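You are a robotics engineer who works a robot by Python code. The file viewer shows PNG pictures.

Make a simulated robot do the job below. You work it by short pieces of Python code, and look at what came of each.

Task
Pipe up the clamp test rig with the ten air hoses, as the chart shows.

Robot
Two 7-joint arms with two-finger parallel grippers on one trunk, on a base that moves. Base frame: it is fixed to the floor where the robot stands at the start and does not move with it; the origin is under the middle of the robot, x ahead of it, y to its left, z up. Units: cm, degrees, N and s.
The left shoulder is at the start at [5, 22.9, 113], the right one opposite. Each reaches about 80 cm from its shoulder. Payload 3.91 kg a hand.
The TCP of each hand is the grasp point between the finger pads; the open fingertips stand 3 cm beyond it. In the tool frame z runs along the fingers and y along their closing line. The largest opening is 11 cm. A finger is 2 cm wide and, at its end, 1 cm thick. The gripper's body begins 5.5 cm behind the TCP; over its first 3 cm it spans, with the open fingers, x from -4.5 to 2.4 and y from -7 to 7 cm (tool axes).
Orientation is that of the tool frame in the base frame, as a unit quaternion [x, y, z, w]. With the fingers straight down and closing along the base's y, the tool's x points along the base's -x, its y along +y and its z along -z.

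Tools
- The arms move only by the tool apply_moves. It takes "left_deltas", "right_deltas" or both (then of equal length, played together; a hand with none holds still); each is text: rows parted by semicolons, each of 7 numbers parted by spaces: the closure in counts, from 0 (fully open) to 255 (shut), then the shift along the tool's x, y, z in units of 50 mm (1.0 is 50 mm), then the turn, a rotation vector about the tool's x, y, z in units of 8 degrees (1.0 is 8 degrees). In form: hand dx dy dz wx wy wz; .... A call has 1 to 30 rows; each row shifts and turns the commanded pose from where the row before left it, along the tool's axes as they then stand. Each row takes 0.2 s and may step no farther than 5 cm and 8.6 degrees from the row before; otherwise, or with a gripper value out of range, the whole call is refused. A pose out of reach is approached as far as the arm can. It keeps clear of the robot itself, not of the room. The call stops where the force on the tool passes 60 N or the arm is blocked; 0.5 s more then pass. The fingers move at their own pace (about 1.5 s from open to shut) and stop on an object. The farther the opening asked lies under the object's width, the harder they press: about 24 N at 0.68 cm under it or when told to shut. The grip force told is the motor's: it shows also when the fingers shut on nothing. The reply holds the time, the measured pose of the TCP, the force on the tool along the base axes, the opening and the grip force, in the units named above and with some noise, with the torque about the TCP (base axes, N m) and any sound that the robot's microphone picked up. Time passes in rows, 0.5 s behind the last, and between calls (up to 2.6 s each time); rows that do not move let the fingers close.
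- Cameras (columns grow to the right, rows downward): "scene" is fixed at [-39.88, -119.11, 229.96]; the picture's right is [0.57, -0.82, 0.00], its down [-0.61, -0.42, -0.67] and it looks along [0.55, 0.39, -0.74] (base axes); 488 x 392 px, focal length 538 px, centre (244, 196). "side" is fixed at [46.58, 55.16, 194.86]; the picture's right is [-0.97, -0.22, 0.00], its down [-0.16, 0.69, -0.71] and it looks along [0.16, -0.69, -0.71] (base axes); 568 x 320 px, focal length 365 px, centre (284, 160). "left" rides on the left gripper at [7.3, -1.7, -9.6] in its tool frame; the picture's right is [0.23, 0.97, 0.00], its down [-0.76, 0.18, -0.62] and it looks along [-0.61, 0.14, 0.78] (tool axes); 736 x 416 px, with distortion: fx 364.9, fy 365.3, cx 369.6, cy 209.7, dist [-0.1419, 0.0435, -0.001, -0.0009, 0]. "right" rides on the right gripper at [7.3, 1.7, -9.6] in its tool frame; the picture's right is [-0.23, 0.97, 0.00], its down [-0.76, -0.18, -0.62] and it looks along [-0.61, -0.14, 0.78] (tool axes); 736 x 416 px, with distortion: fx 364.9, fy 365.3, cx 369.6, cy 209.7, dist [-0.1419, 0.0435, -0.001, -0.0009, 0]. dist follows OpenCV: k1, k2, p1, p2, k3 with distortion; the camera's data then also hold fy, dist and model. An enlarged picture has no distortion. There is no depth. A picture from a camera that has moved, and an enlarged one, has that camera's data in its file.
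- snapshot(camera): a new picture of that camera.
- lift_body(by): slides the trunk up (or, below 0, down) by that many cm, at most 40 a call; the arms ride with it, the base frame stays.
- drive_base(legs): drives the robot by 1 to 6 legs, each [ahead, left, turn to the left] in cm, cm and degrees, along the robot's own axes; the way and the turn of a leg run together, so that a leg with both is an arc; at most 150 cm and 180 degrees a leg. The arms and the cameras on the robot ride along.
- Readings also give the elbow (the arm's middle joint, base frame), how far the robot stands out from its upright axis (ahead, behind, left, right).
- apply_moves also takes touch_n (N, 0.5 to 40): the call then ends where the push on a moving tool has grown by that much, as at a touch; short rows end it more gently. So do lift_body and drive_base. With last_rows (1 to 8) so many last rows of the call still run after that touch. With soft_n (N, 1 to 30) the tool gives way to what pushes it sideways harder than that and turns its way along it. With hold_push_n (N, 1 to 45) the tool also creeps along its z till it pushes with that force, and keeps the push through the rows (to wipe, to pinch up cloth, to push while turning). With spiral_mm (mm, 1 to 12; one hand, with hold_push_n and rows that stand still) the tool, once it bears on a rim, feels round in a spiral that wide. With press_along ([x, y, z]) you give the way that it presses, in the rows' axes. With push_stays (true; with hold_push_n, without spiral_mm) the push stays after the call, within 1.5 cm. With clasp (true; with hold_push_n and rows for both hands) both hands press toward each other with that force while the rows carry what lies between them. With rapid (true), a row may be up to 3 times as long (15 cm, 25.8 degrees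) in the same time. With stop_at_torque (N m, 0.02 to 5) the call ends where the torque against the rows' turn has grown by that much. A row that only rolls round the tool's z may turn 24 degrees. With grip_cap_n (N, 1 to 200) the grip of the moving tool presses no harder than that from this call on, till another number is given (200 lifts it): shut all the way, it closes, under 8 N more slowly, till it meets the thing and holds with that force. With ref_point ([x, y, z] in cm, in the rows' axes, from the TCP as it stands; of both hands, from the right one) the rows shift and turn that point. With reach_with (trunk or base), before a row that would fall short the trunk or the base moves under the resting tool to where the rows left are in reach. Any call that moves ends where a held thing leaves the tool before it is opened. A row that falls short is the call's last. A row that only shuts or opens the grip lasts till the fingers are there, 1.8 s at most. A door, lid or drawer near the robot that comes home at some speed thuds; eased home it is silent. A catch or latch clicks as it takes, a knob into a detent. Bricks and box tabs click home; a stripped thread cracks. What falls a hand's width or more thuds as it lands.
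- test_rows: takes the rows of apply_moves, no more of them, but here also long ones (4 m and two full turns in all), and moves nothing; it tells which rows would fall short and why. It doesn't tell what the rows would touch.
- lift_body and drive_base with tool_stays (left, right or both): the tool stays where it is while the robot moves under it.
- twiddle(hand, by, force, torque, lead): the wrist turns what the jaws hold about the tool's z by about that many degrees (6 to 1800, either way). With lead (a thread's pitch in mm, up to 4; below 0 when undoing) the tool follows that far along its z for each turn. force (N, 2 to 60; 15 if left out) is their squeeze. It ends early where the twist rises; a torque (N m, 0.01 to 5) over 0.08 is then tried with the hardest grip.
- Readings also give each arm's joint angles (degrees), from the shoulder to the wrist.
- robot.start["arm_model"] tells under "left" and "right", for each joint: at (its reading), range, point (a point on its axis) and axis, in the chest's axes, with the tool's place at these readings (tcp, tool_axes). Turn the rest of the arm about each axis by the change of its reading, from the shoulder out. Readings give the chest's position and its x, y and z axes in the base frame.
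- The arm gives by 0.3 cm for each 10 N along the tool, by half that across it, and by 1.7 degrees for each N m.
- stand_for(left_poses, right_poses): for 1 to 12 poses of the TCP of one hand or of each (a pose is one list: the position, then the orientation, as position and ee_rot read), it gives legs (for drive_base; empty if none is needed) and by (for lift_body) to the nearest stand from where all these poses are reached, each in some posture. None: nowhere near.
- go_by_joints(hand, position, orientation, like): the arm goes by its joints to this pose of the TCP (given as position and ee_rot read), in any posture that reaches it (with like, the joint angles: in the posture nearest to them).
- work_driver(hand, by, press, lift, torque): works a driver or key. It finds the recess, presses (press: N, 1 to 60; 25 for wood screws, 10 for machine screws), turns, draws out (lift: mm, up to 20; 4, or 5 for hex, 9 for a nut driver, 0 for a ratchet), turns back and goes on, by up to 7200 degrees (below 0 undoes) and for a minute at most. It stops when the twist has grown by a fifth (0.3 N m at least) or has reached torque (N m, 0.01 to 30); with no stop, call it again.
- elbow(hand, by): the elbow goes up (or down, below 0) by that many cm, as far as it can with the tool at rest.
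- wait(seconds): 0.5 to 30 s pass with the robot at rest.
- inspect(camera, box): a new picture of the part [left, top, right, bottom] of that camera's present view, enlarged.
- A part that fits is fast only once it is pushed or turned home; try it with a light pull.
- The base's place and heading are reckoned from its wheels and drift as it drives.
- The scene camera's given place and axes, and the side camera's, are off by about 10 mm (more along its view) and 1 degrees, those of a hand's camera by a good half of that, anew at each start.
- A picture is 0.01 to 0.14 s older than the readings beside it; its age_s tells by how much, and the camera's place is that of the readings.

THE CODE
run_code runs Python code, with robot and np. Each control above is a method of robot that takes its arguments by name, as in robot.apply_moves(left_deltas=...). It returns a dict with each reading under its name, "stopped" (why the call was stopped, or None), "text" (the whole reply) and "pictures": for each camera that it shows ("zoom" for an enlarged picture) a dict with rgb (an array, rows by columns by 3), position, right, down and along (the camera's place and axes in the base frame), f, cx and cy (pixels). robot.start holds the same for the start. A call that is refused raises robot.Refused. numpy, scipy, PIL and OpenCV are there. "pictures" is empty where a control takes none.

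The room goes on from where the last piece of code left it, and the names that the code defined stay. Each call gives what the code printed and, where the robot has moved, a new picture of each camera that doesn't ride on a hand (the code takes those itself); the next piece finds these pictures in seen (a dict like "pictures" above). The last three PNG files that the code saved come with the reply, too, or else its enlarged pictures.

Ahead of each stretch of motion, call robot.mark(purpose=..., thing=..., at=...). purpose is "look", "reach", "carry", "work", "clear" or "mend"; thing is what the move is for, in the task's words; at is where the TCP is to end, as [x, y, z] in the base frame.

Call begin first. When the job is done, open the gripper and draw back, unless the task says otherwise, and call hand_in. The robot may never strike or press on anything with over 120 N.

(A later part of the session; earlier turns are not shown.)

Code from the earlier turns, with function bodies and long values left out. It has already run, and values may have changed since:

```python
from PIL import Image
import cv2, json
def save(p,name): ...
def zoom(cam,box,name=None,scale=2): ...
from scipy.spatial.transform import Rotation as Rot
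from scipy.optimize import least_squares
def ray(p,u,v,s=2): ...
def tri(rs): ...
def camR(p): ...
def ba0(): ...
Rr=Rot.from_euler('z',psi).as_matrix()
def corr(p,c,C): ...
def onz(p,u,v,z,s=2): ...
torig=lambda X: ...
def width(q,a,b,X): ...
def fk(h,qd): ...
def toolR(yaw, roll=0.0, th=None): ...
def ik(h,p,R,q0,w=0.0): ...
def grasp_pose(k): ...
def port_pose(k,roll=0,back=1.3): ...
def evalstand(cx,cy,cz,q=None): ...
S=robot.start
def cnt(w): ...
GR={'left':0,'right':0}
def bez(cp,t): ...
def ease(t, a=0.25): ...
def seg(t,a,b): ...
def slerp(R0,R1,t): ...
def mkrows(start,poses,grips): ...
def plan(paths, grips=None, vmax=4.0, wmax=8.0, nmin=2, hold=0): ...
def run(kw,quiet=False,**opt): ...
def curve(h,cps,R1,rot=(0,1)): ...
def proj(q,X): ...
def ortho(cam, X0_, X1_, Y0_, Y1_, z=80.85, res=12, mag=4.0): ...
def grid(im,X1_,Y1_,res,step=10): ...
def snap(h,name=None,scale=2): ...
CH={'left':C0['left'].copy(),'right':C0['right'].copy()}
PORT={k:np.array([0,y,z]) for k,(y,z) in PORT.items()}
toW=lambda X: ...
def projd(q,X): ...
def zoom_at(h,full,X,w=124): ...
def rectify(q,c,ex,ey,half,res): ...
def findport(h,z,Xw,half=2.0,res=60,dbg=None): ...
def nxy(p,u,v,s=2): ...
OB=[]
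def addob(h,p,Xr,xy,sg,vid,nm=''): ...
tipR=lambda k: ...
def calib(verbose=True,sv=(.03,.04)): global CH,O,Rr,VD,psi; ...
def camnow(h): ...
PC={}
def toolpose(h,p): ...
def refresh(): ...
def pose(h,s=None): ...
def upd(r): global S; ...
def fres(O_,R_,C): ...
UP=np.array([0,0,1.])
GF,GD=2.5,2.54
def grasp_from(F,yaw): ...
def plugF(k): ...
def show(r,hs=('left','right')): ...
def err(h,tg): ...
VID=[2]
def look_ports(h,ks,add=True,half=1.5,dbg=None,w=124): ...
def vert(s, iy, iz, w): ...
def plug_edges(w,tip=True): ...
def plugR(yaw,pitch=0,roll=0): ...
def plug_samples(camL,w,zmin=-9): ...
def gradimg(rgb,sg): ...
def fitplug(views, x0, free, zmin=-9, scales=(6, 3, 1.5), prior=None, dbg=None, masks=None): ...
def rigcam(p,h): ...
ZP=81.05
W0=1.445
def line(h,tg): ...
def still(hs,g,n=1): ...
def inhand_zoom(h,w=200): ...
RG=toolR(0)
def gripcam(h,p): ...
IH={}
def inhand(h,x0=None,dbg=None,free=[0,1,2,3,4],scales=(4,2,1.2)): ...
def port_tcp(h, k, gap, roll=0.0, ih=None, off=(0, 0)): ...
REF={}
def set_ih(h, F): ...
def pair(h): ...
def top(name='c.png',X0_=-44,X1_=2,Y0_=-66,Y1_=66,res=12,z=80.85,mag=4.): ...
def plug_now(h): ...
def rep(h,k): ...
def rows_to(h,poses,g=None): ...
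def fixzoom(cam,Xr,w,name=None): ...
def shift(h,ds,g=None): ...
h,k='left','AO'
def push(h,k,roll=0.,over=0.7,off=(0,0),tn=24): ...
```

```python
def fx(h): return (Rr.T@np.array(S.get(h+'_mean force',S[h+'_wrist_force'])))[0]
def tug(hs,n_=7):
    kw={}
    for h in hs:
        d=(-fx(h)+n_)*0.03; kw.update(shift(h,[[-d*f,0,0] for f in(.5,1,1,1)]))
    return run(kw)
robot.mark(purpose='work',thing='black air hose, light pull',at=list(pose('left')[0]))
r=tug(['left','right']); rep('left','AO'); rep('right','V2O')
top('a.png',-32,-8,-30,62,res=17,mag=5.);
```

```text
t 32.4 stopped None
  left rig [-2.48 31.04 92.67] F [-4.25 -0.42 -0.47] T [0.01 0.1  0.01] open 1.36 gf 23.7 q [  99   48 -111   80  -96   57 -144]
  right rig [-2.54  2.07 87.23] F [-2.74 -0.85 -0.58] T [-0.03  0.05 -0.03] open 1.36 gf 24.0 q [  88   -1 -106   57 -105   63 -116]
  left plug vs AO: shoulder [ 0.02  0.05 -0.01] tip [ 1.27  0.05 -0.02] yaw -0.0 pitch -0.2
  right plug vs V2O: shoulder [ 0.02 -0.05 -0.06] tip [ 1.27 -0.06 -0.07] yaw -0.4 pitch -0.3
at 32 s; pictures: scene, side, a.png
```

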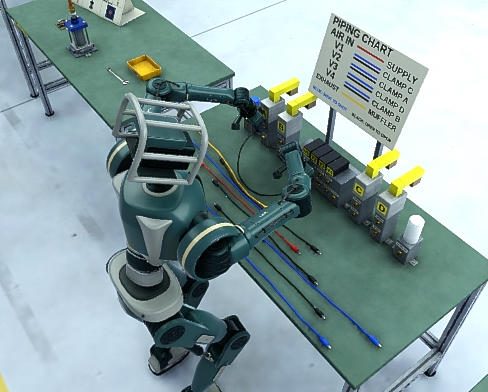

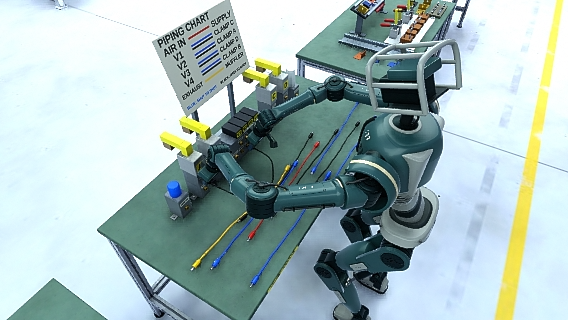

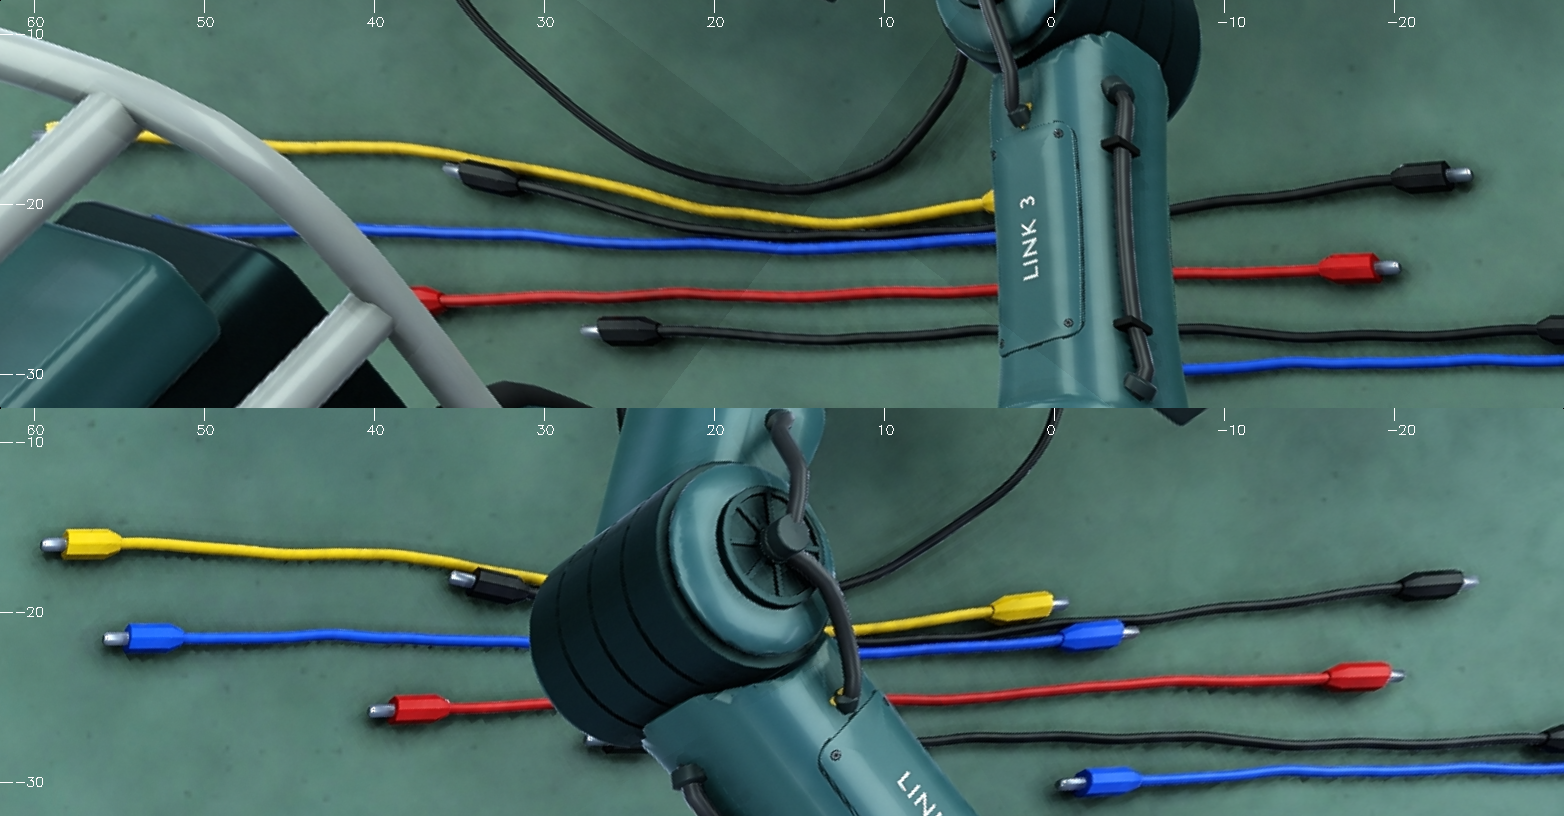

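```python
def tug(hs,n_=7):
    kw={}
    for h in hs:
        d=(-fx(h)+n_)*0.046; kw.update(shift(h,[[-d*f,0,0] for f in(.5,1,1,1)]))
    return run(kw)
r=tug(['left','right'],8); rep('left','AO'); rep('right','V2O')
Image.fromarray(np.vstack([pair('left'),pair('right')])).save('a.png')
```

```text
t 33.3 stopped None
  left rig [-2.57 31.03 92.69] F [ 8.86  0.04 -1.24] T [-0.05 -0.16  0.02] open 1.36 gf 24.3 q [ 100   48 -111   81  -97   56 -143]
  right rig [-2.61  1.97 87.19] F [ 6.08  3.79 -0.36] T [ 0.1  -0.12  0.1 ] open 1.36 gf 24.2 q [  89    0 -106   59 -106   63 -114]
  left plug vs AO: shoulder [-0.02  0.04  0.05] tip [1.23 0.04 0.07] yaw -0.1 pitch 0.8
  right plug vs V2O: shoulder [-0.02 -0.12 -0.08] tip [ 1.23 -0.12 -0.07] yaw -0.1 pitch 0.4
at 33 s; pictures: scene, side, a.png
```

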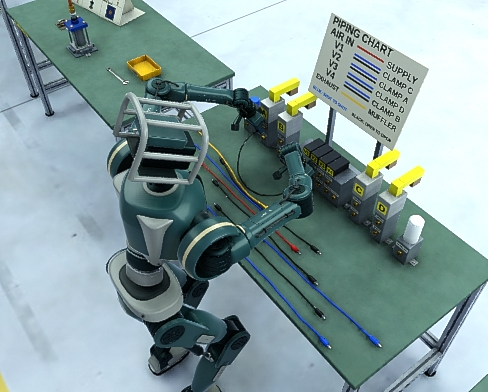

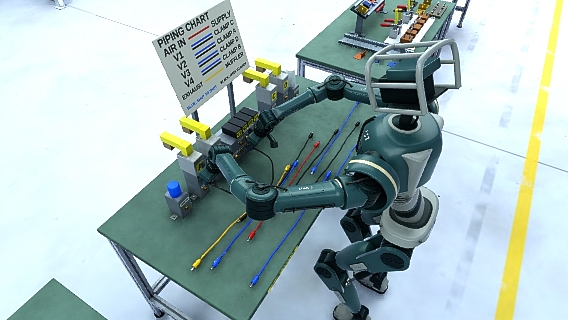

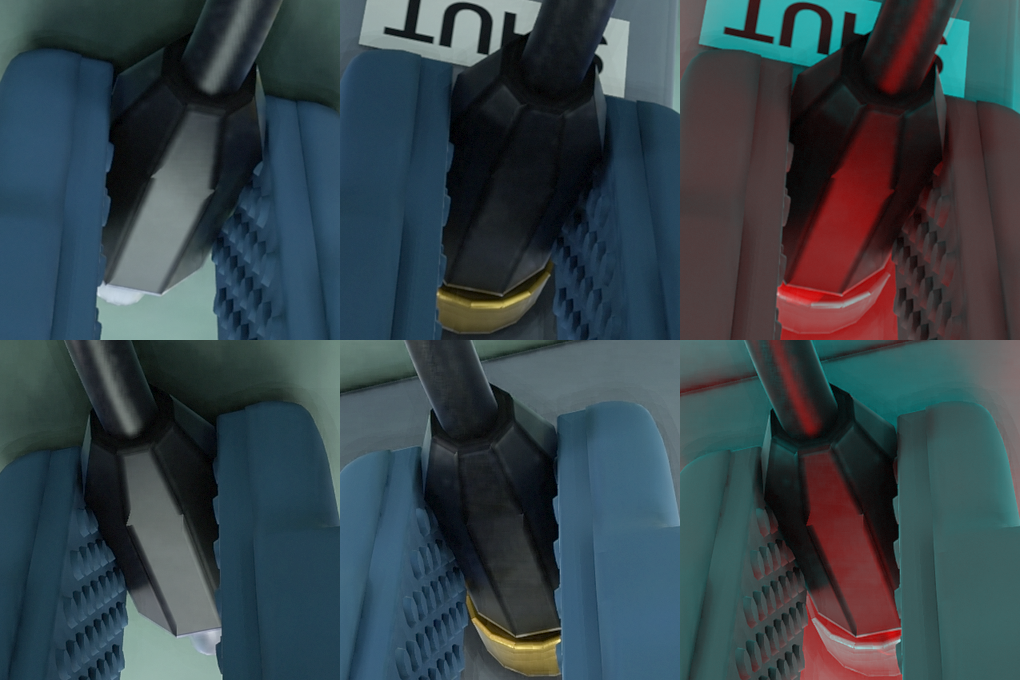

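```python
def release_rows(h,w=2.4):
    p,R=pose(h); d=R.T@(Rr@np.array([np.clip(fx(h)*0.04,-.5,.5),0,0]))/5
    return '%d %.5f %.5f %.5f 0 0 0; %d 0 0 0 0 0 0'%(cnt(w),*d,cnt(w))
def to_next(T,w=2.4,hi=None,outs=None,vmax=4.2):
    # let go, lift off along the fingers and swing over to the next pre-grasp poses
    paths={}
    for h in T:
        p0,R0=pose(h); G=R0@RG.T; top_=toW([0,0,97.5])[2] if hi is None else toW([0,0,hi[h]])[2]
        c1=p0+G@np.array([-1.5,0,6.]); c2=p0+G@np.array([-7.,0,8.]); c2[2]=max(c2[2],top_)
        c3=T[h][0].copy(); c3[2]=top_; 
        paths[h]=curve(h,[c1,c2,c3,T[h][0]+5*UP,T[h][0]],T[h][1],rot=(0.12,0.92))
    kw,n=plan(paths,{h:cnt(w[h] if isinstance(w,dict) else w) for h in T},vmax=vmax,wmax=8.3)
    return kw,n,paths
def go_next(kw,T,thing,w=2.4):
    rel={h+'_deltas':release_rows(h,w) for h in T}
    robot.mark(purpose='clear',thing='air hose plug',at=list(pose(list(T)[0])[0])); run(rel,quiet=True)
def pre(F,yaw,up=3.):
    p,R=grasp_from(np.r_[F[:2],ZP],yaw); return p+up*UP,R
EST={'left':([-18.35,34.35],83.),'right':([-18.55,-23.35],-88.)}
T={h:pre(*EST[h],up=3.5) for h in EST}
robot.mark(purpose='clear',thing='black air hose',at=list(pose('left')[0]))
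r=run({h+'_deltas':release_rows(h) for h in T})
kw,n,paths=to_next(T); print(n,robot.test_rows(**kw)['text'])
for s in np.linspace(0,1,11): print(round(s,1),torig(paths['left'](s)[0]),torig(paths['right'](s)[0]))
```

```text
t 34.1 stopped None
  left rig [-2.64 30.99 92.69] F [-0.1  -0.35  0.  ] T [0.   0.03 0.02] open 2.36 gf 0.0 q [  99   48 -111   80  -96   57 -143]
  right rig [-2.75  1.83 87.31] F [0.31 1.04 0.9 ] T [-0.02 -0.04 -0.03] open 2.36 gf 0.1 q [  89    0 -106   58 -106   63 -115]
18 every row is in reach
0.0 [-2.64 30.99 92.69] [-2.75  1.83 87.31]
0.1 [-3.76 31.01 95.29] [-3.9   1.64 90.11]
0.2 [-5.59 31.06 97.04] [-5.74  0.52 92.41]
0.3 [-7.93 31.15 97.94] [-8.06 -1.86 94.1 ]
0.4 [-10.51  31.29  98.03] [-10.62  -5.36  95.1 ]
0.5 [-13.05  31.45  97.37] [-13.13  -9.5   95.36]
0.6 [-15.29  31.6   96.07] [-15.33 -13.65  94.86]
0.7 [-17.    31.73  94.25] [-17.02 -17.15  93.66]
0.8 [-18.09  31.82  92.04] [-18.09 -19.54  91.84]
0.9 [-18.57  31.86  89.6 ] [-18.56 -20.66  89.58]
1.0 [-18.65  31.87  87.09] [-18.64 -20.85  87.09]
at 34 s; pictures: scene, side
```

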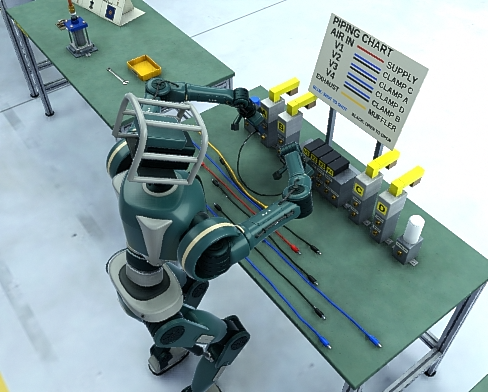

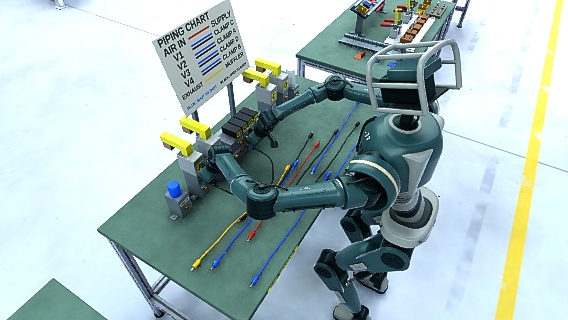

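```python
robot.mark(purpose='reach',thing='second black air hose',at=list(T['left'][0]))
r=run(kw)
def find_plug(h,F,yaw,dbg=None,span=.45,roll=False):
    a=np.array([np.cos(np.radians(yaw)),np.sin(np.radians(yaw)),0]); l=np.cross(UP,a); F=np.r_[F[:2],ZP]
    z=zoom_at(h,PC[h],toW(F-1.2*a),w=250); q=rigcam(z,h)
    # coarse search
    ppc=q['f']/np.linalg.norm(q['position']-F); s_=ppc*.05; G=gradimg(q['rgb'],s_)*s_; best=[]
    for dyaw in(-6,-3,0,3,6):
        R=plugR(yaw+dyaw); Pn,D=plug_samples(R.T@(q['position']-F),W0)
        for dl in np.arange(-span,span+.01,.075):
            for da in np.arange(-span*1.4,span*1.4+.01,.105):
                W=F+dl*l+da*a+(Pn*W0)@R.T; u=projd(q,W)-.5; t=projd(q,W+.01*D@R.T)-.5-u; t/=np.linalg.norm(t,axis=1)[:,None]
                i=np.clip(np.round(u).astype(int),0,[735,415]); g=G[0,i[:,1],i[:,0]]*t[:,1:2]-G[1,i[:,1],i[:,0]]*t[:,:1]; g=np.sqrt((g**2).mean(1))
                best.append((np.mean(g/(g+4)),dl,da,dyaw))
    s,dl,da,dy=max(best); x0=np.r_[F+dl*l+da*a,yaw+dy,0,0,W0]
    x,s=fitplug([q],x0,[0,1,3]+([5] if roll else []),scales=(3,1.5),dbg=dbg)
    x2,s2=fitplug([q],x,[0,1,2,3,4,5],scales=(1.5,))
    print('plug',h,np.round(x[[0,1,3,5]],2).tolist(),'s %.2f'%s,'| free z %.2f pitch %.1f roll %.1f s %.2f'%(x2[2],x2[4],x2[5],s2)); return x[:3],x[3]
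def hand_top(h,F,yaw,w=2.2,z=80.63,half=6,res=40,tcp=None):
    # top view from the hand camera with the fingers' footprints
    a=np.array([np.cos(np.radians(yaw)),np.sin(np.radians(yaw)),0]); l=np.cross(UP,a); c=np.r_[F[:2],z]
    zz=zoom_at(h,PC[h],toW(c-a*.5),w=500); q=rigcam(zz,h); im=rectify(q,c,np.array([0,-1.,0]),np.array([-1.,0,0]),half,res)
    im=(255*(im/255.)**.75).astype(np.uint8); px=lambda X:(int((half-(X[1]-c[1]))*res),int((half-(X[0]-c[0]))*res))
    for sg in(1,-1):
        pts=[c+a*(s-GF)+l*sg*t for s,t in((0.1,w/2),(1.5,w/2),(1.5,w/2+1),(0.1,w/2+1))]
        cv2.polylines(im,[np.array([px(p) for p in pts])],True,(255,0,255),1,cv2.LINE_AA)
    for X in range(int(c[0]-half),int(c[0]+half)+1):
        y=px([X,0])[1]; cv2.line(im,(0,y),(8,y),(255,255,255),1); cv2.putText(im,'%d'%X,(10,y+4),0,.35,(255,255,255),1)
    for Y in range(int(c[1]-half),int(c[1]+half)+1):
        x=px([0,Y])[0]; cv2.line(im,(x,0),(x,8),(255,255,255),1); cv2.putText(im,'%d'%Y,(x-8,20),0,.35,(255,255,255),1)
    return im
def measure(EST,w=2.2,**k):
    dbg=[];tp=[];M={}
    for h in EST:
        M[h]=find_plug(h,np.array(EST[h][0],float),EST[h][1],dbg=dbg,**k); tp.append(hand_top(h,*M[h],w=w))
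    Image.fromarray(np.vstack([np.hstack(dbg),np.hstack(tp)])).save('a.png'); return M
M=measure(EST)
Image.fromarray(np.vstack([PC['left']['rgb'],PC['right']['rgb']])).save('b.png')
```

```text
t 38.1 stopped None
  left rig [-18.66  31.77  87.04] F [-0.37  0.2   0.1 ] T [0.01 0.01 0.  ] open 2.36 gf 0.1 q [  98   50 -117  105 -107   88  -39]
  right rig [-18.69 -20.7   87.12] F [-0.35 -0.21 -0.8 ] T [ 0.03 -0.03  0.01] open 2.36 gf 0.1 q [  94   31 -111   99 -101   94  -24]
plug left [-18.41, 34.15, 78.22, 0.0] s 0.61 | free z 81.04 pitch 0.2 roll -1.7 s 0.61
plug right [-18.48, -23.4, -85.55, 0.0] s 0.61 | free z 80.91 pitch 1.0 roll 2.7 s 0.66
at 38 s; pictures: scene, side, a.png, b.png
```

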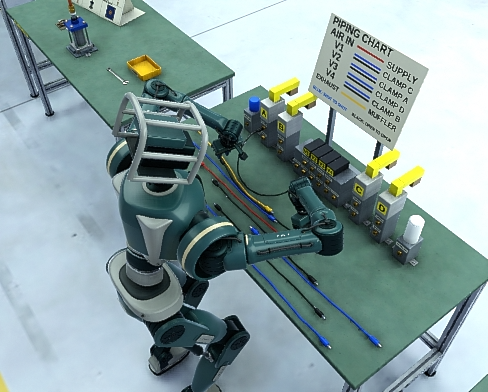

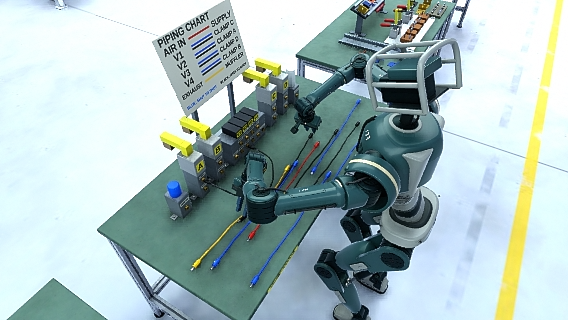

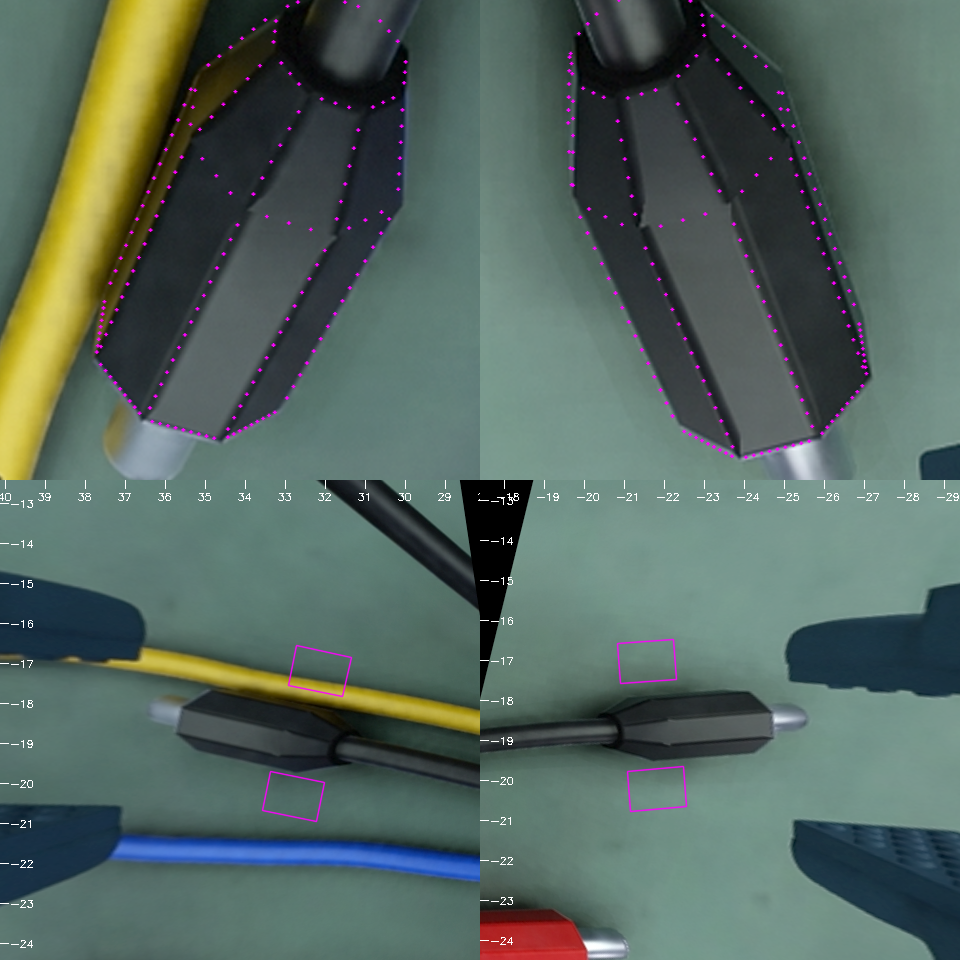

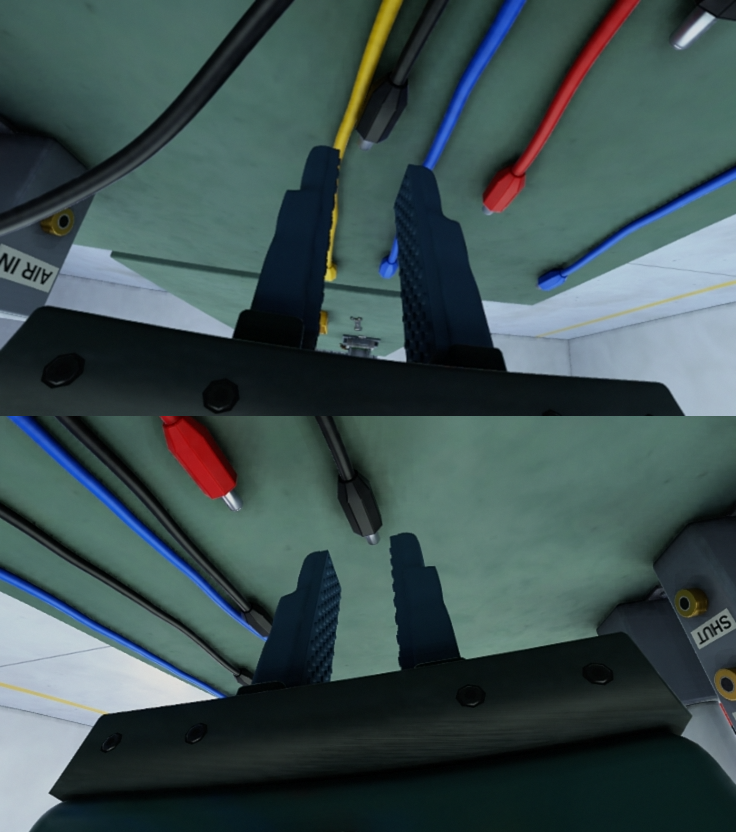

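```python
def multi(seqs):
    # seqs: hand -> list of (p,R,grip); the shorter one is padded in front of its end
    n=max(len(s) for s in seqs.values()); kw={}
    for h,s in seqs.items():
        s=s+[s[-1]]*(n-len(s)); txt,mx=mkrows(pose(h),[(p,R) for p,R,g in s],[g for p,R,g in s]); kw[h+'_deltas']=txt
    return kw
def down_seq(h,tg,n=5,w=2.2):
    p0,R0=pose(h); out=[]
    for i in range(n):
        s=ease((i+1)/n); lat=min(1,s*1.8); p=p0+(tg[0]-p0)*[lat,lat,s]; out.append((p,slerp(R0,tg[1],lat),cnt(w)))
    return out
G={h:grasp_from(*M[h]) for h in M}
pg,Rg=G['left']; a=(Rg@RG.T)[:,0]; l=(Rg@RG.T)[:,1]
p0,R0=pose('left'); pA=pg+a*5.0+l*1.33; print('corner down at',torig(pA+a*.36))
seq=[]
for i in range(7):
    s=ease((i+1)/7); seq.append((bez([p0,pA+UP*3.3,pA+UP*2.5,pA],s),slerp(R0,Rg,min(1,s*1.6)),cnt(1.2)))
for da,dl in((4.95,.8),(4.7,.3),(4.3,.03),(3.7,0),(2.8,0),(1.9,0),(1.1,0),(.4,0),(0,0)): seq.append((pg+a*da+l*dl,Rg,cnt(2.15)))
kw=multi({'left':seq,'right':down_seq('right',G['right'],n=8)})
robot.mark(purpose='reach',thing='second black air hose',at=list(pg))
r=run(kw,touch_n=8)
for h in G: print(err(h,G[h]))
Image.fromarray(np.vstack([inhand_zoom(h,300)['rgb'] for h in G])).resize((1104,1248),Image.LANCZOS).save('a.png')
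```

```text
corner down at [-19.13  37.22  83.59]
t 43.9 stopped None
  left rig [-19.04  31.71  83.52] F [ 0.24  0.6  -0.1 ] T [-0.03  0.   -0.03] open 2.19 gf 0.0 q [  94   50 -119  105 -112   83  -40]
  right rig [-18.6  -20.68  83.58] F [-0.35 -0.21 -0.2 ] T [ 0.01  0.01 -0.01] open 2.18 gf 0.0 q [  90   31 -113   97 -104   90  -25]
err left pos [-0.12  0.02 -0.07] rot [0.12 0.08 0.09]
err right pos [ 0.07  0.22 -0.01] rot [ 0.15  0.09 -0.23]
at 44 s; pictures: scene, side, a.png
```

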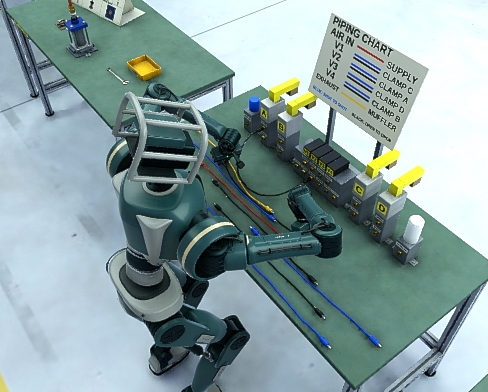

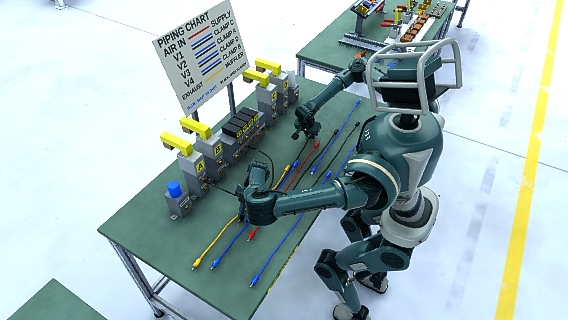

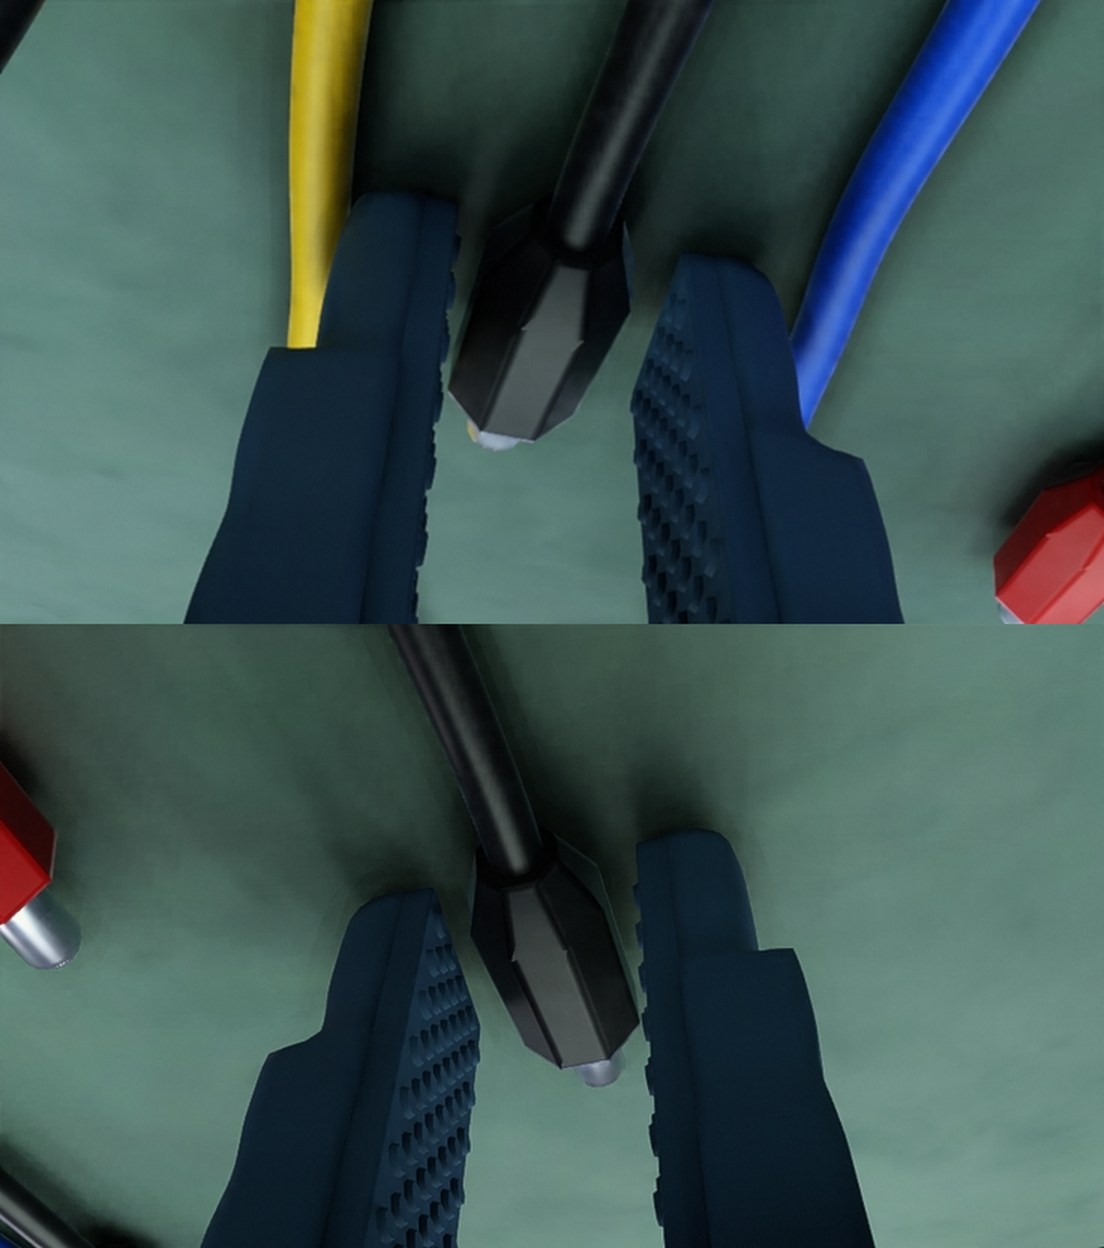

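```python
def plan(paths,grips=None,vmax=4.0,wmax=8.0,nmin=2,hold=0,a=0.2):
    grips=grips or {}; ss=np.linspace(0,1,121); eff=np.zeros(120)
    for h,f in paths.items():
        ps=[f(s) for s in ss]
        e=[max(np.linalg.norm(q[0]-p[0])/vmax,np.degrees(Rot.from_matrix(p[1].T@q[1]).magnitude())/wmax) for p,q in zip(ps,ps[1:])]
        eff=np.maximum(eff,e)
    cum=np.r_[0,np.cumsum(eff+1e-4)]; n=max(nmin,int(np.ceil(cum[-1]/(1-a))))
    if n+hold>30: raise Exception('too long %d'%n)
    sv=[np.interp(ease((i+1)/n,a)*cum[-1],cum,ss) for i in range(n)]; kw={}
    for h,f in paths.items():
        ps=[f(s) for s in sv]; ps+=[ps[-1]]*hold; g=grips.get(h,GR[h]); gs=[g((i+1)/n) if callable(g) else g for i in range(n+hold)]
        kw[h+'_deltas'],mx=mkrows(pose(h),ps,gs)
    return kw,n
def grip(M):
    r=run(still(M,255,2)); dbg=[]
    for h in M:
        set_ih(h,M[h][0])
        # lengthwise place from the picture, with the height held at the bench's
        x,s=fitplug([gripcam(h,REF[h])],IH[h],[0,1,3],zmin=.2,scales=(2.5,1.2),dbg=dbg); print('   seen',np.round(x[[0,1,3]],2).tolist(),'s %.2f'%s)
    Image.fromarray(np.hstack(dbg)).save('a.png')
def carry_plan(job,gap=2.3,lift=17,ahead=None,rot=(0.1,.85)):
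    T={h:port_tcp(h,job[h][0],gap,job[h][1]) for h in job}; paths={}; top_=toW([0,0,83.6+lift])[2]
    for h in T:
        p0=pose(h)[0]; pt=T[h][0]; c1=p0+UP*lift*.9; c2=p0+UP*lift*1.2+(pt-p0)*[.25,.25,0]
        c3=pt+Rr@[-7,0,0]; c3[2]=top_+lift*.15; c4=pt+Rr@[-2.5,0,4]
        paths[h]=curve(h,[c1,c2,c3,c4,pt],T[h][1],rot=rot)
    kw,n=plan(paths,vmax=4.0,wmax=7.8); print(n,robot.test_rows(**kw)['text'])
    for s in np.linspace(0,1,11): print(round(s,1),*[torig(paths[h](s)[0]) for h in paths])
    return kw,T
robot.mark(purpose='reach',thing='second black air hose',at=list(pg))
grip(M)
job={'left':('V3O',0),'right':('DO',0)}
kw,T=carry_plan(job)
```

```text
t 44.6 stopped None
  left rig [-19.05  31.71  83.52] F [-0.18  0.18 -0.02] T [-0.01 -0.04 -0.02] open 1.37 gf 23.9 q [  94   50 -119  105 -112   83  -40]
  right rig [-18.61 -20.68  83.58] F [-0.11 -0.17  0.22] T [-0.02  0.01  0.03] open 1.38 gf 23.7 q [  90   31 -113   97 -104   90  -25]
IH left [2.51, 0.0, -2.474, 0.0, -0.094, 0.0, 1.445]
   seen [2.56, -0.05, -0.84] s 0.50
IH right [2.72, 0.0, -2.526, 0.0, 0.154, 0.0, 1.445]
   seen [2.64, 0.01, 0.23] s 0.53
18 every row is in reach
0.0 [-19.05  31.71  83.52] [-18.61 -20.68  83.58]
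0.1 [-18.73  30.81  90.19] [-18.31 -20.96  90.25]
0.2 [-17.87  28.02  95.02] [-17.5  -21.81  95.12]
0.3 [-16.63  23.59  98.15] [-16.34 -23.16  98.37]
0.4 [-15.11  18.06  99.69] [-14.92 -24.85 100.2 ]
0.5 [-13.4   12.16  99.75] [-13.33 -26.64 100.79]
0.6 [-11.58   6.69  98.48] [-11.61 -28.31 100.31]
0.7 [-9.73  2.3  96.13] [ -9.84 -29.65  98.98]
0.8 [-7.91 -0.57 93.09] [ -8.08 -30.53  97.04]
0.9 [-6.24 -1.88 89.88] [ -6.43 -30.92  94.81]
1.0 [-4.81 -2.1  87.27] [ -5.01 -30.99  92.63]
at 45 s; pictures: scene, side, a.png
```

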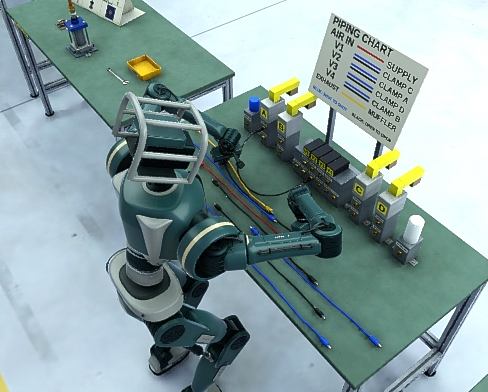

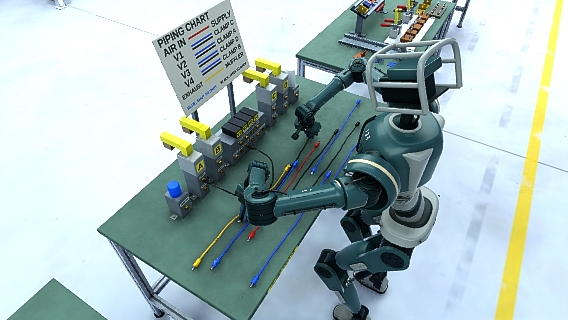

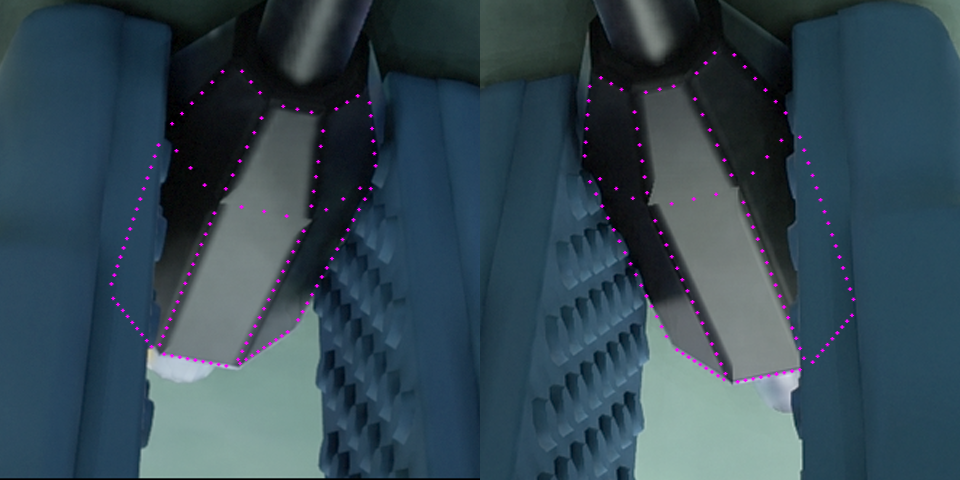

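```python
def visible_ports(h,excl=()):
    q=corr(PC[h],h,CH); out=[]; p,R=pose(h)
    for k,X in PORT.items():
        if k in DONE or k in excl: continue
        W=toW(X); c=camR(q).T@(W-q['position'])
        if c[2]<5 or abs(c[0]/c[2])>1.0: continue
        u,v=projd(q,W)
        if not(35<u<700 and 25<v<330): continue
        # hidden by fingers or rail?
        t=np.linspace(0,1,80)[:,None]; L=(q['position']+(W-q['position'])*t-p)@R
        if np.any((abs(L[:,0])<1.5)&(abs(L[:,1])<2.8)&(L[:,2]<3.4)&(L[:,2]>-6)) or np.any((L[:,0]<2.6)&(abs(L[:,1])<6)&(L[:,2]<-5.2)): continue
        out.append((np.linalg.norm(W-q['position']),k))
    return [k for d,k in sorted(out)][:4]
DONE={'AO':'K1','V2O':'K1'}
def check(job):
    for h in job:
        look_ports(h,visible_ports(h),half=1.3)
    for h in job: rep(h,job[h][0])
    Image.fromarray(np.vstack([pair(h) for h in job])).save('a.png')
    Image.fromarray(np.vstack([PC[h]['rgb'] for h in job])).save('b.png')
robot.mark(purpose='carry',thing='second black air hose',at=list(T['left'][0]))
r=run(kw); check(job)
```

```text
t 48.7 stopped None
  left rig [-4.89 -2.09 87.56] F [-0.56  0.46 -0.7 ] T [0.01 0.   0.01] open 1.39 gf 23.9 q [  91    4 -108   68 -107   64 -108]
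  right rig [ -4.86 -31.07  92.53] F [-0.16 -1.2   1.  ] T [-0.02 -0.05 -0.03] open 1.37 gf 24.1 q [  98   50 -108   86  -99   59 -141]
left V4S off [-0.    0.04  0.11] r 0.430 rms 0.005 sc 0.49 fr 1.00 
left V4O off [0.   0.03 0.11] r 0.431 rms 0.005 sc 0.49 fr 1.00 
left EXH off [-0.    0.04  0.12] r 0.432 rms 0.005 sc 0.49 fr 1.00 
left V1O off [-0.   -0.02  0.1 ] r 0.431 rms 0.005 sc 0.48 fr 1.00 
right CO off [ 0.   -0.21 -0.02] r 0.427 rms 0.005 sc 0.48 fr 1.00 
right CS off [ 0.   -0.21  0.04] r 0.428 rms 0.005 sc 0.48 fr 1.00 
right MUF off [0.   0.02 0.04] r 0.429 rms 0.005 sc 0.48 fr 1.00 
  left plug vs V3O: shoulder [-2.37 -0.01  0.3 ] tip [-1.12 -0.01  0.3 ] yaw -0.1 pitch 0.1
  right plug vs DO: shoulder [-2.15 -0.06 -0.11] tip [-0.9  -0.05 -0.11] yaw 0.1 pitch -0.1
at 49 s; pictures: scene, side, a.png, b.png
```

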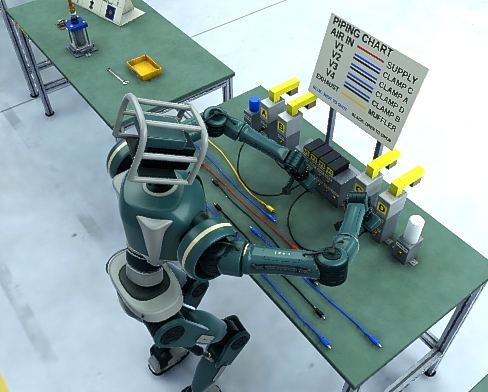

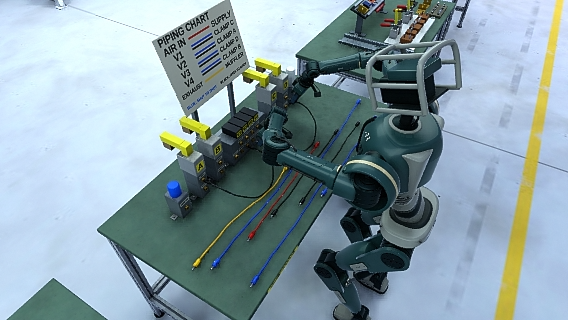

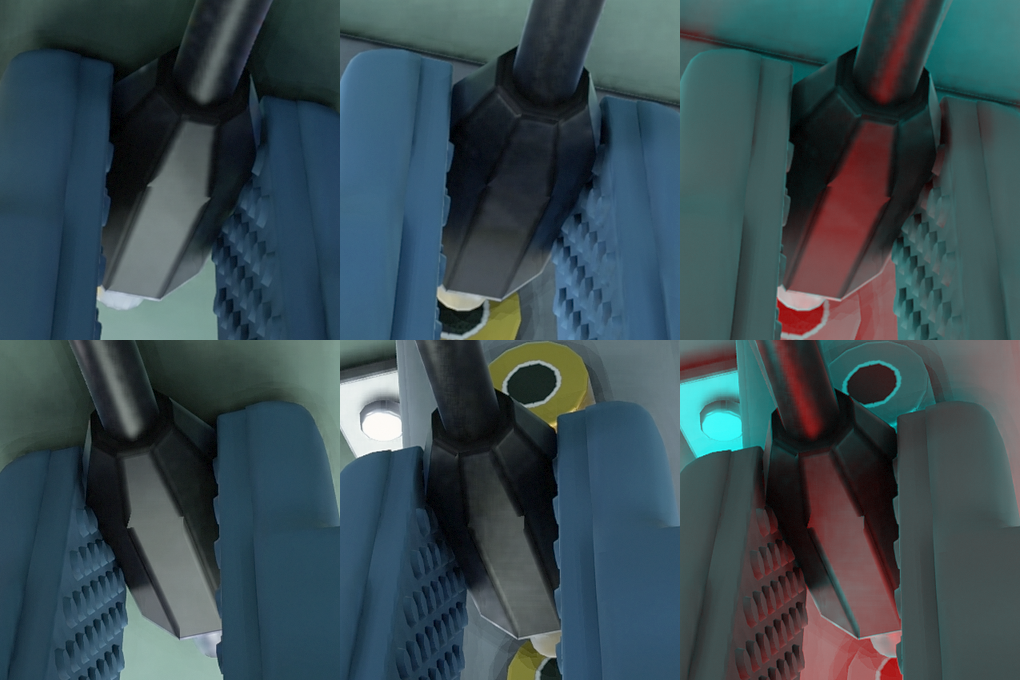

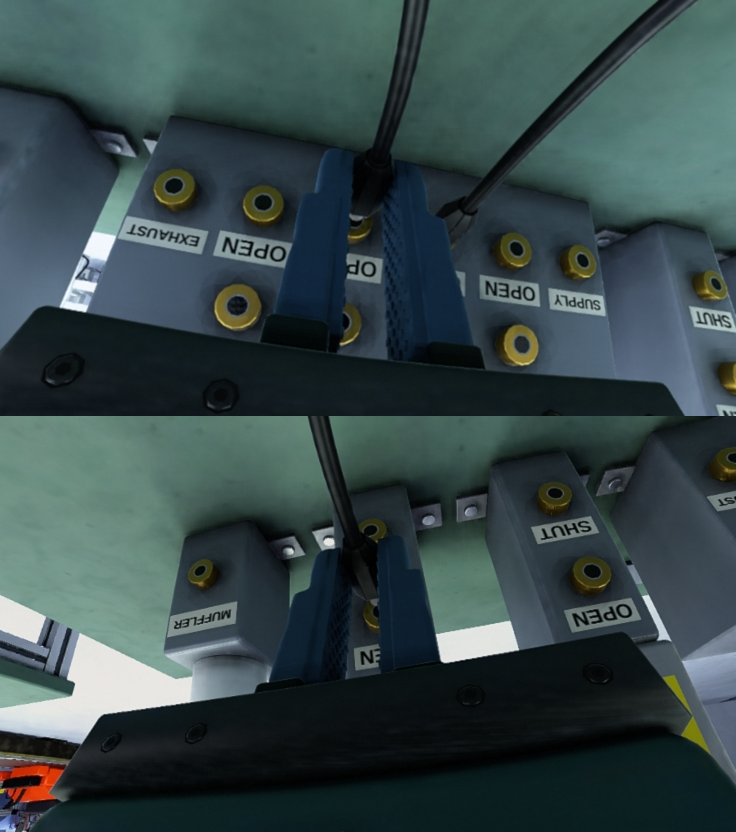

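```python
DP={'left':np.zeros(3),'right':np.zeros(3)}
NS={'left':[],'right':[]}
def upd(r):
    global S
    if 'left_position' in r:
        S=r; refresh()
        for h in DP:
            p,R=toolpose(h,PC[h]); d=np.array(S[h+'_position'])-p; NS[h].append(R.T@d); DP[h]=0.5*d
    return r
def pose(h,s=None):
    p,R=toolpose(h,PC[h]); return p+DP[h],R
def locate(h,ks):
    n0=len(OB); look_ports(h,ks,half=1.3); ob=OB[n0:]
    if not ob: return
    p,R=toolpose(h,PC[h]); d0=0.5*(np.array(S[h+'_position'])-p)
    def res(x):
        r=list((x[:3]-d0)/.06)+list(x[3:]/np.radians(.08)); dR=Rot.from_rotvec(x[3:]).as_matrix()
        for o in ob:
            c=CH[h]; Rc=dR@o['R']@Rot.from_rotvec(c[3:]).as_matrix(); pc=p+x[:3]+dR@(o['o']+o['R']@c[:3]-p)
            q=Rc.T@(toW(o['X'])-pc); r+=list((q[:2]/q[2]-o['xy'])*q[2]/.015)
        return r
    s=least_squares(res,np.zeros(6)); DP[h]=s.x[:3]; print('  ',h,'pose fix',Rr.T@s.x[:3],'(readings say',Rr.T@d0*2,') cost %.1f'%s.cost)
def check(job):
    for h in job: locate(h,visible_ports(h))
    for h in job: rep(h,job[h][0])
    Image.fromarray(np.vstack([pair(h) for h in job])).save('a.png')
    Image.fromarray(np.vstack([PC[h]['rgb'] for h in job])).save('b.png')
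calib(1,sv=(.07,.06))
OB[:]=[o for o in OB if o['vid']<VID[0]-2]
for h in job: locate(h,visible_ports(h))
for h in job: rep(h,job[h][0])
for v in VD: print(v,VD[v][:3],np.degrees(VD[v][3:]))
```

```text
cost 24.4 n 24 O [ 89.43 -57.1   -0.4 ] +- [0.03 0.03 0.04] psi -16.902 tilt [ 0.01 -0.  ]
left [ 0.09 -0.79  0.85] [-0.01 -0.11 -0.23] +- [0.04 0.03 0.03] [0.11 0.13 0.06]
right [ 0.31  0.56 -0.43] [-0.13 -0.48 -0.02] +- [0.03 0.03 0.04] [0.09 0.11 0.06]
left V4S off [0.   0.05 0.1 ] r 0.430 rms 0.005 sc 0.48 fr 1.00 
left V4O off [0.   0.04 0.11] r 0.431 rms 0.005 sc 0.49 fr 1.00 
left EXH off [-0.    0.05  0.11] r 0.432 rms 0.005 sc 0.49 fr 1.00 
left V1O off [0.   0.01 0.1 ] r 0.432 rms 0.005 sc 0.49 fr 1.00 
   left pose fix [-0.04 -0.04 -0.09] (readings say [-0.13 -0.13 -0.07] ) cost 0.6
right CO off [-0.   -0.16 -0.04] r 0.429 rms 0.005 sc 0.48 fr 1.00 
right CS off [ 0.   -0.16 -0.01] r 0.430 rms 0.005 sc 0.48 fr 1.00 
right MUF off [ 0.   -0.03 -0.02] r 0.430 rms 0.005 sc 0.48 fr 1.00 
   right pose fix [-0.1   0.09  0.1 ] (readings say [-0.17 -0.03  0.17] ) cost 1.9
  left plug vs V3O: shoulder [-2.46 -0.04  0.23] tip [-1.21 -0.05  0.24] yaw -0.2 pitch 0.1
  right plug vs DO: shoulder [-2.34  0.04  0.01] tip [-1.09  0.04  0.01] yaw 0.0 pitch -0.1
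0 [-0.03 -0.03  0.  ] [-0.   -0.03  0.01]
1 [-0.01 -0.05 -0.04] [ 0.02 -0.02 -0.01]
2 [-0.05 -0.02 -0.14] [ 0.01  0.   -0.01]
3 [ 0.09 -0.   -0.06] [0.   0.02 0.  ]
4 [-0.04 -0.06 -0.08] [ 0.01 -0.   -0.03]
5 [ 0.02 -0.01 -0.01] [-0.01 -0.01  0.  ]
6 [-0.02 -0.1  -0.  ] [0.01 0.   0.02]
7 [ 0.08  0.02 -0.14] [-0.    0.02 -0.  ]
at 49 s; pictures: 233_zoom.png, 234_zoom.png, 235_zoom.png
```

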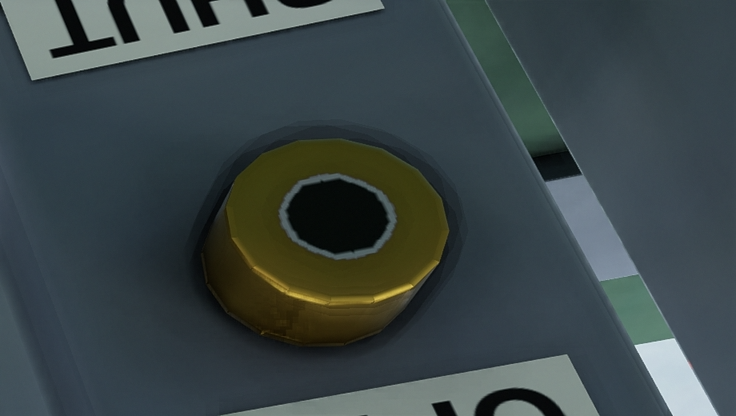

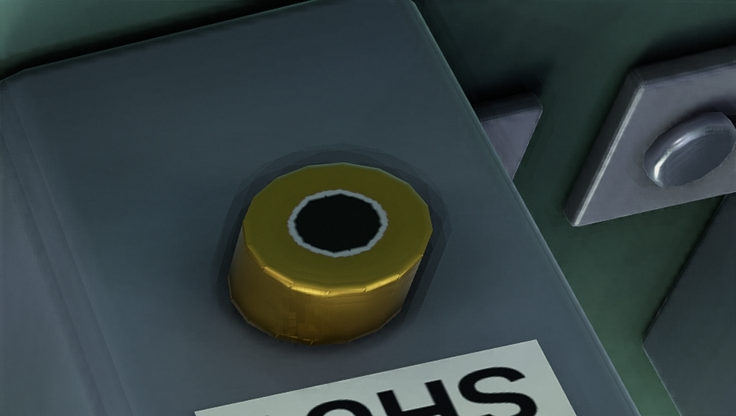

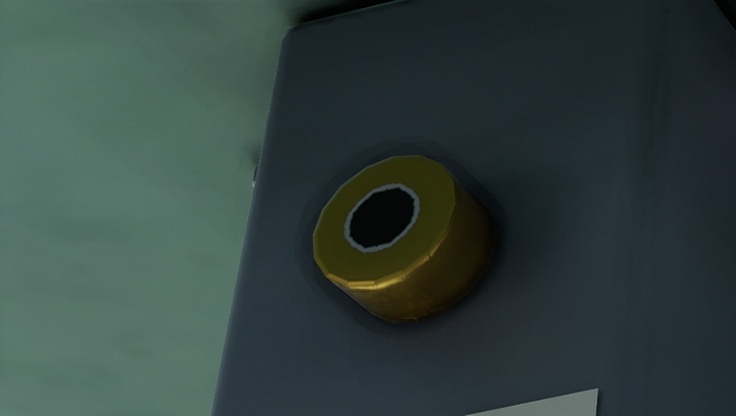

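```python
def push2(job,over=0.6,tn=24,keep=0.25):
    kw={}
    for h,(k,roll) in job.items():
        F=plug_now(h)[0]-PORT[k]; g0=-F[0]; off=np.clip(F[1:]*keep,-.06,.06)
        gs=list(np.linspace(g0,1.5,3)[1:])+[1.25,1.0,0.65,0.3,-0.05,-0.35,-over,-over,-over]
        kw.update(rows_to(h,[port_tcp(h,k,g,roll,off=off) for g in gs]))
    r=run(kw,touch_n=tn)
    for h in job: rep(h,job[h][0])
    return r
def seated(job): return all(abs((plug_now(h)[0]-PORT[job[h][0]])[0])<.25 for h in job)
def plug_in(job,thing):
    h=list(job)[0]; robot.mark(purpose='work',thing=thing,at=list(port_tcp(h,job[h][0],0,job[h][1])[0]))
    r=push2(job); Image.fromarray(np.vstack([pair(h) for h in job])).save('a.png')
    return r
r=plug_in(job,'second black air hose into V3 OPEN and clamp D OPEN')
```

```text
t 51.0 stopped None
  left rig [-2.53 -2.19 87.44] F [-16.38   3.14   2.25] T [0.09 0.22 0.08] open 1.39 gf 23.8 q [  89    0 -107   57 -104   63 -116]
  right rig [ -2.63 -31.03  92.65] F [-10.17  -0.73   0.9 ] T [-0.03  0.21 -0.01] open 1.37 gf 24.5 q [  97   46 -107   78  -97   59 -145]
   heard: snap, snap
  left plug vs V3O: shoulder [-0.06 -0.09  0.13] tip [ 1.19 -0.09  0.11] yaw -0.1 pitch -0.9
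  right plug vs DO: shoulder [ 0.07 -0.04  0.  ] tip [ 1.32 -0.04 -0.01] yaw -0.0 pitch -0.3
at 51 s; pictures: scene, side, a.png
```

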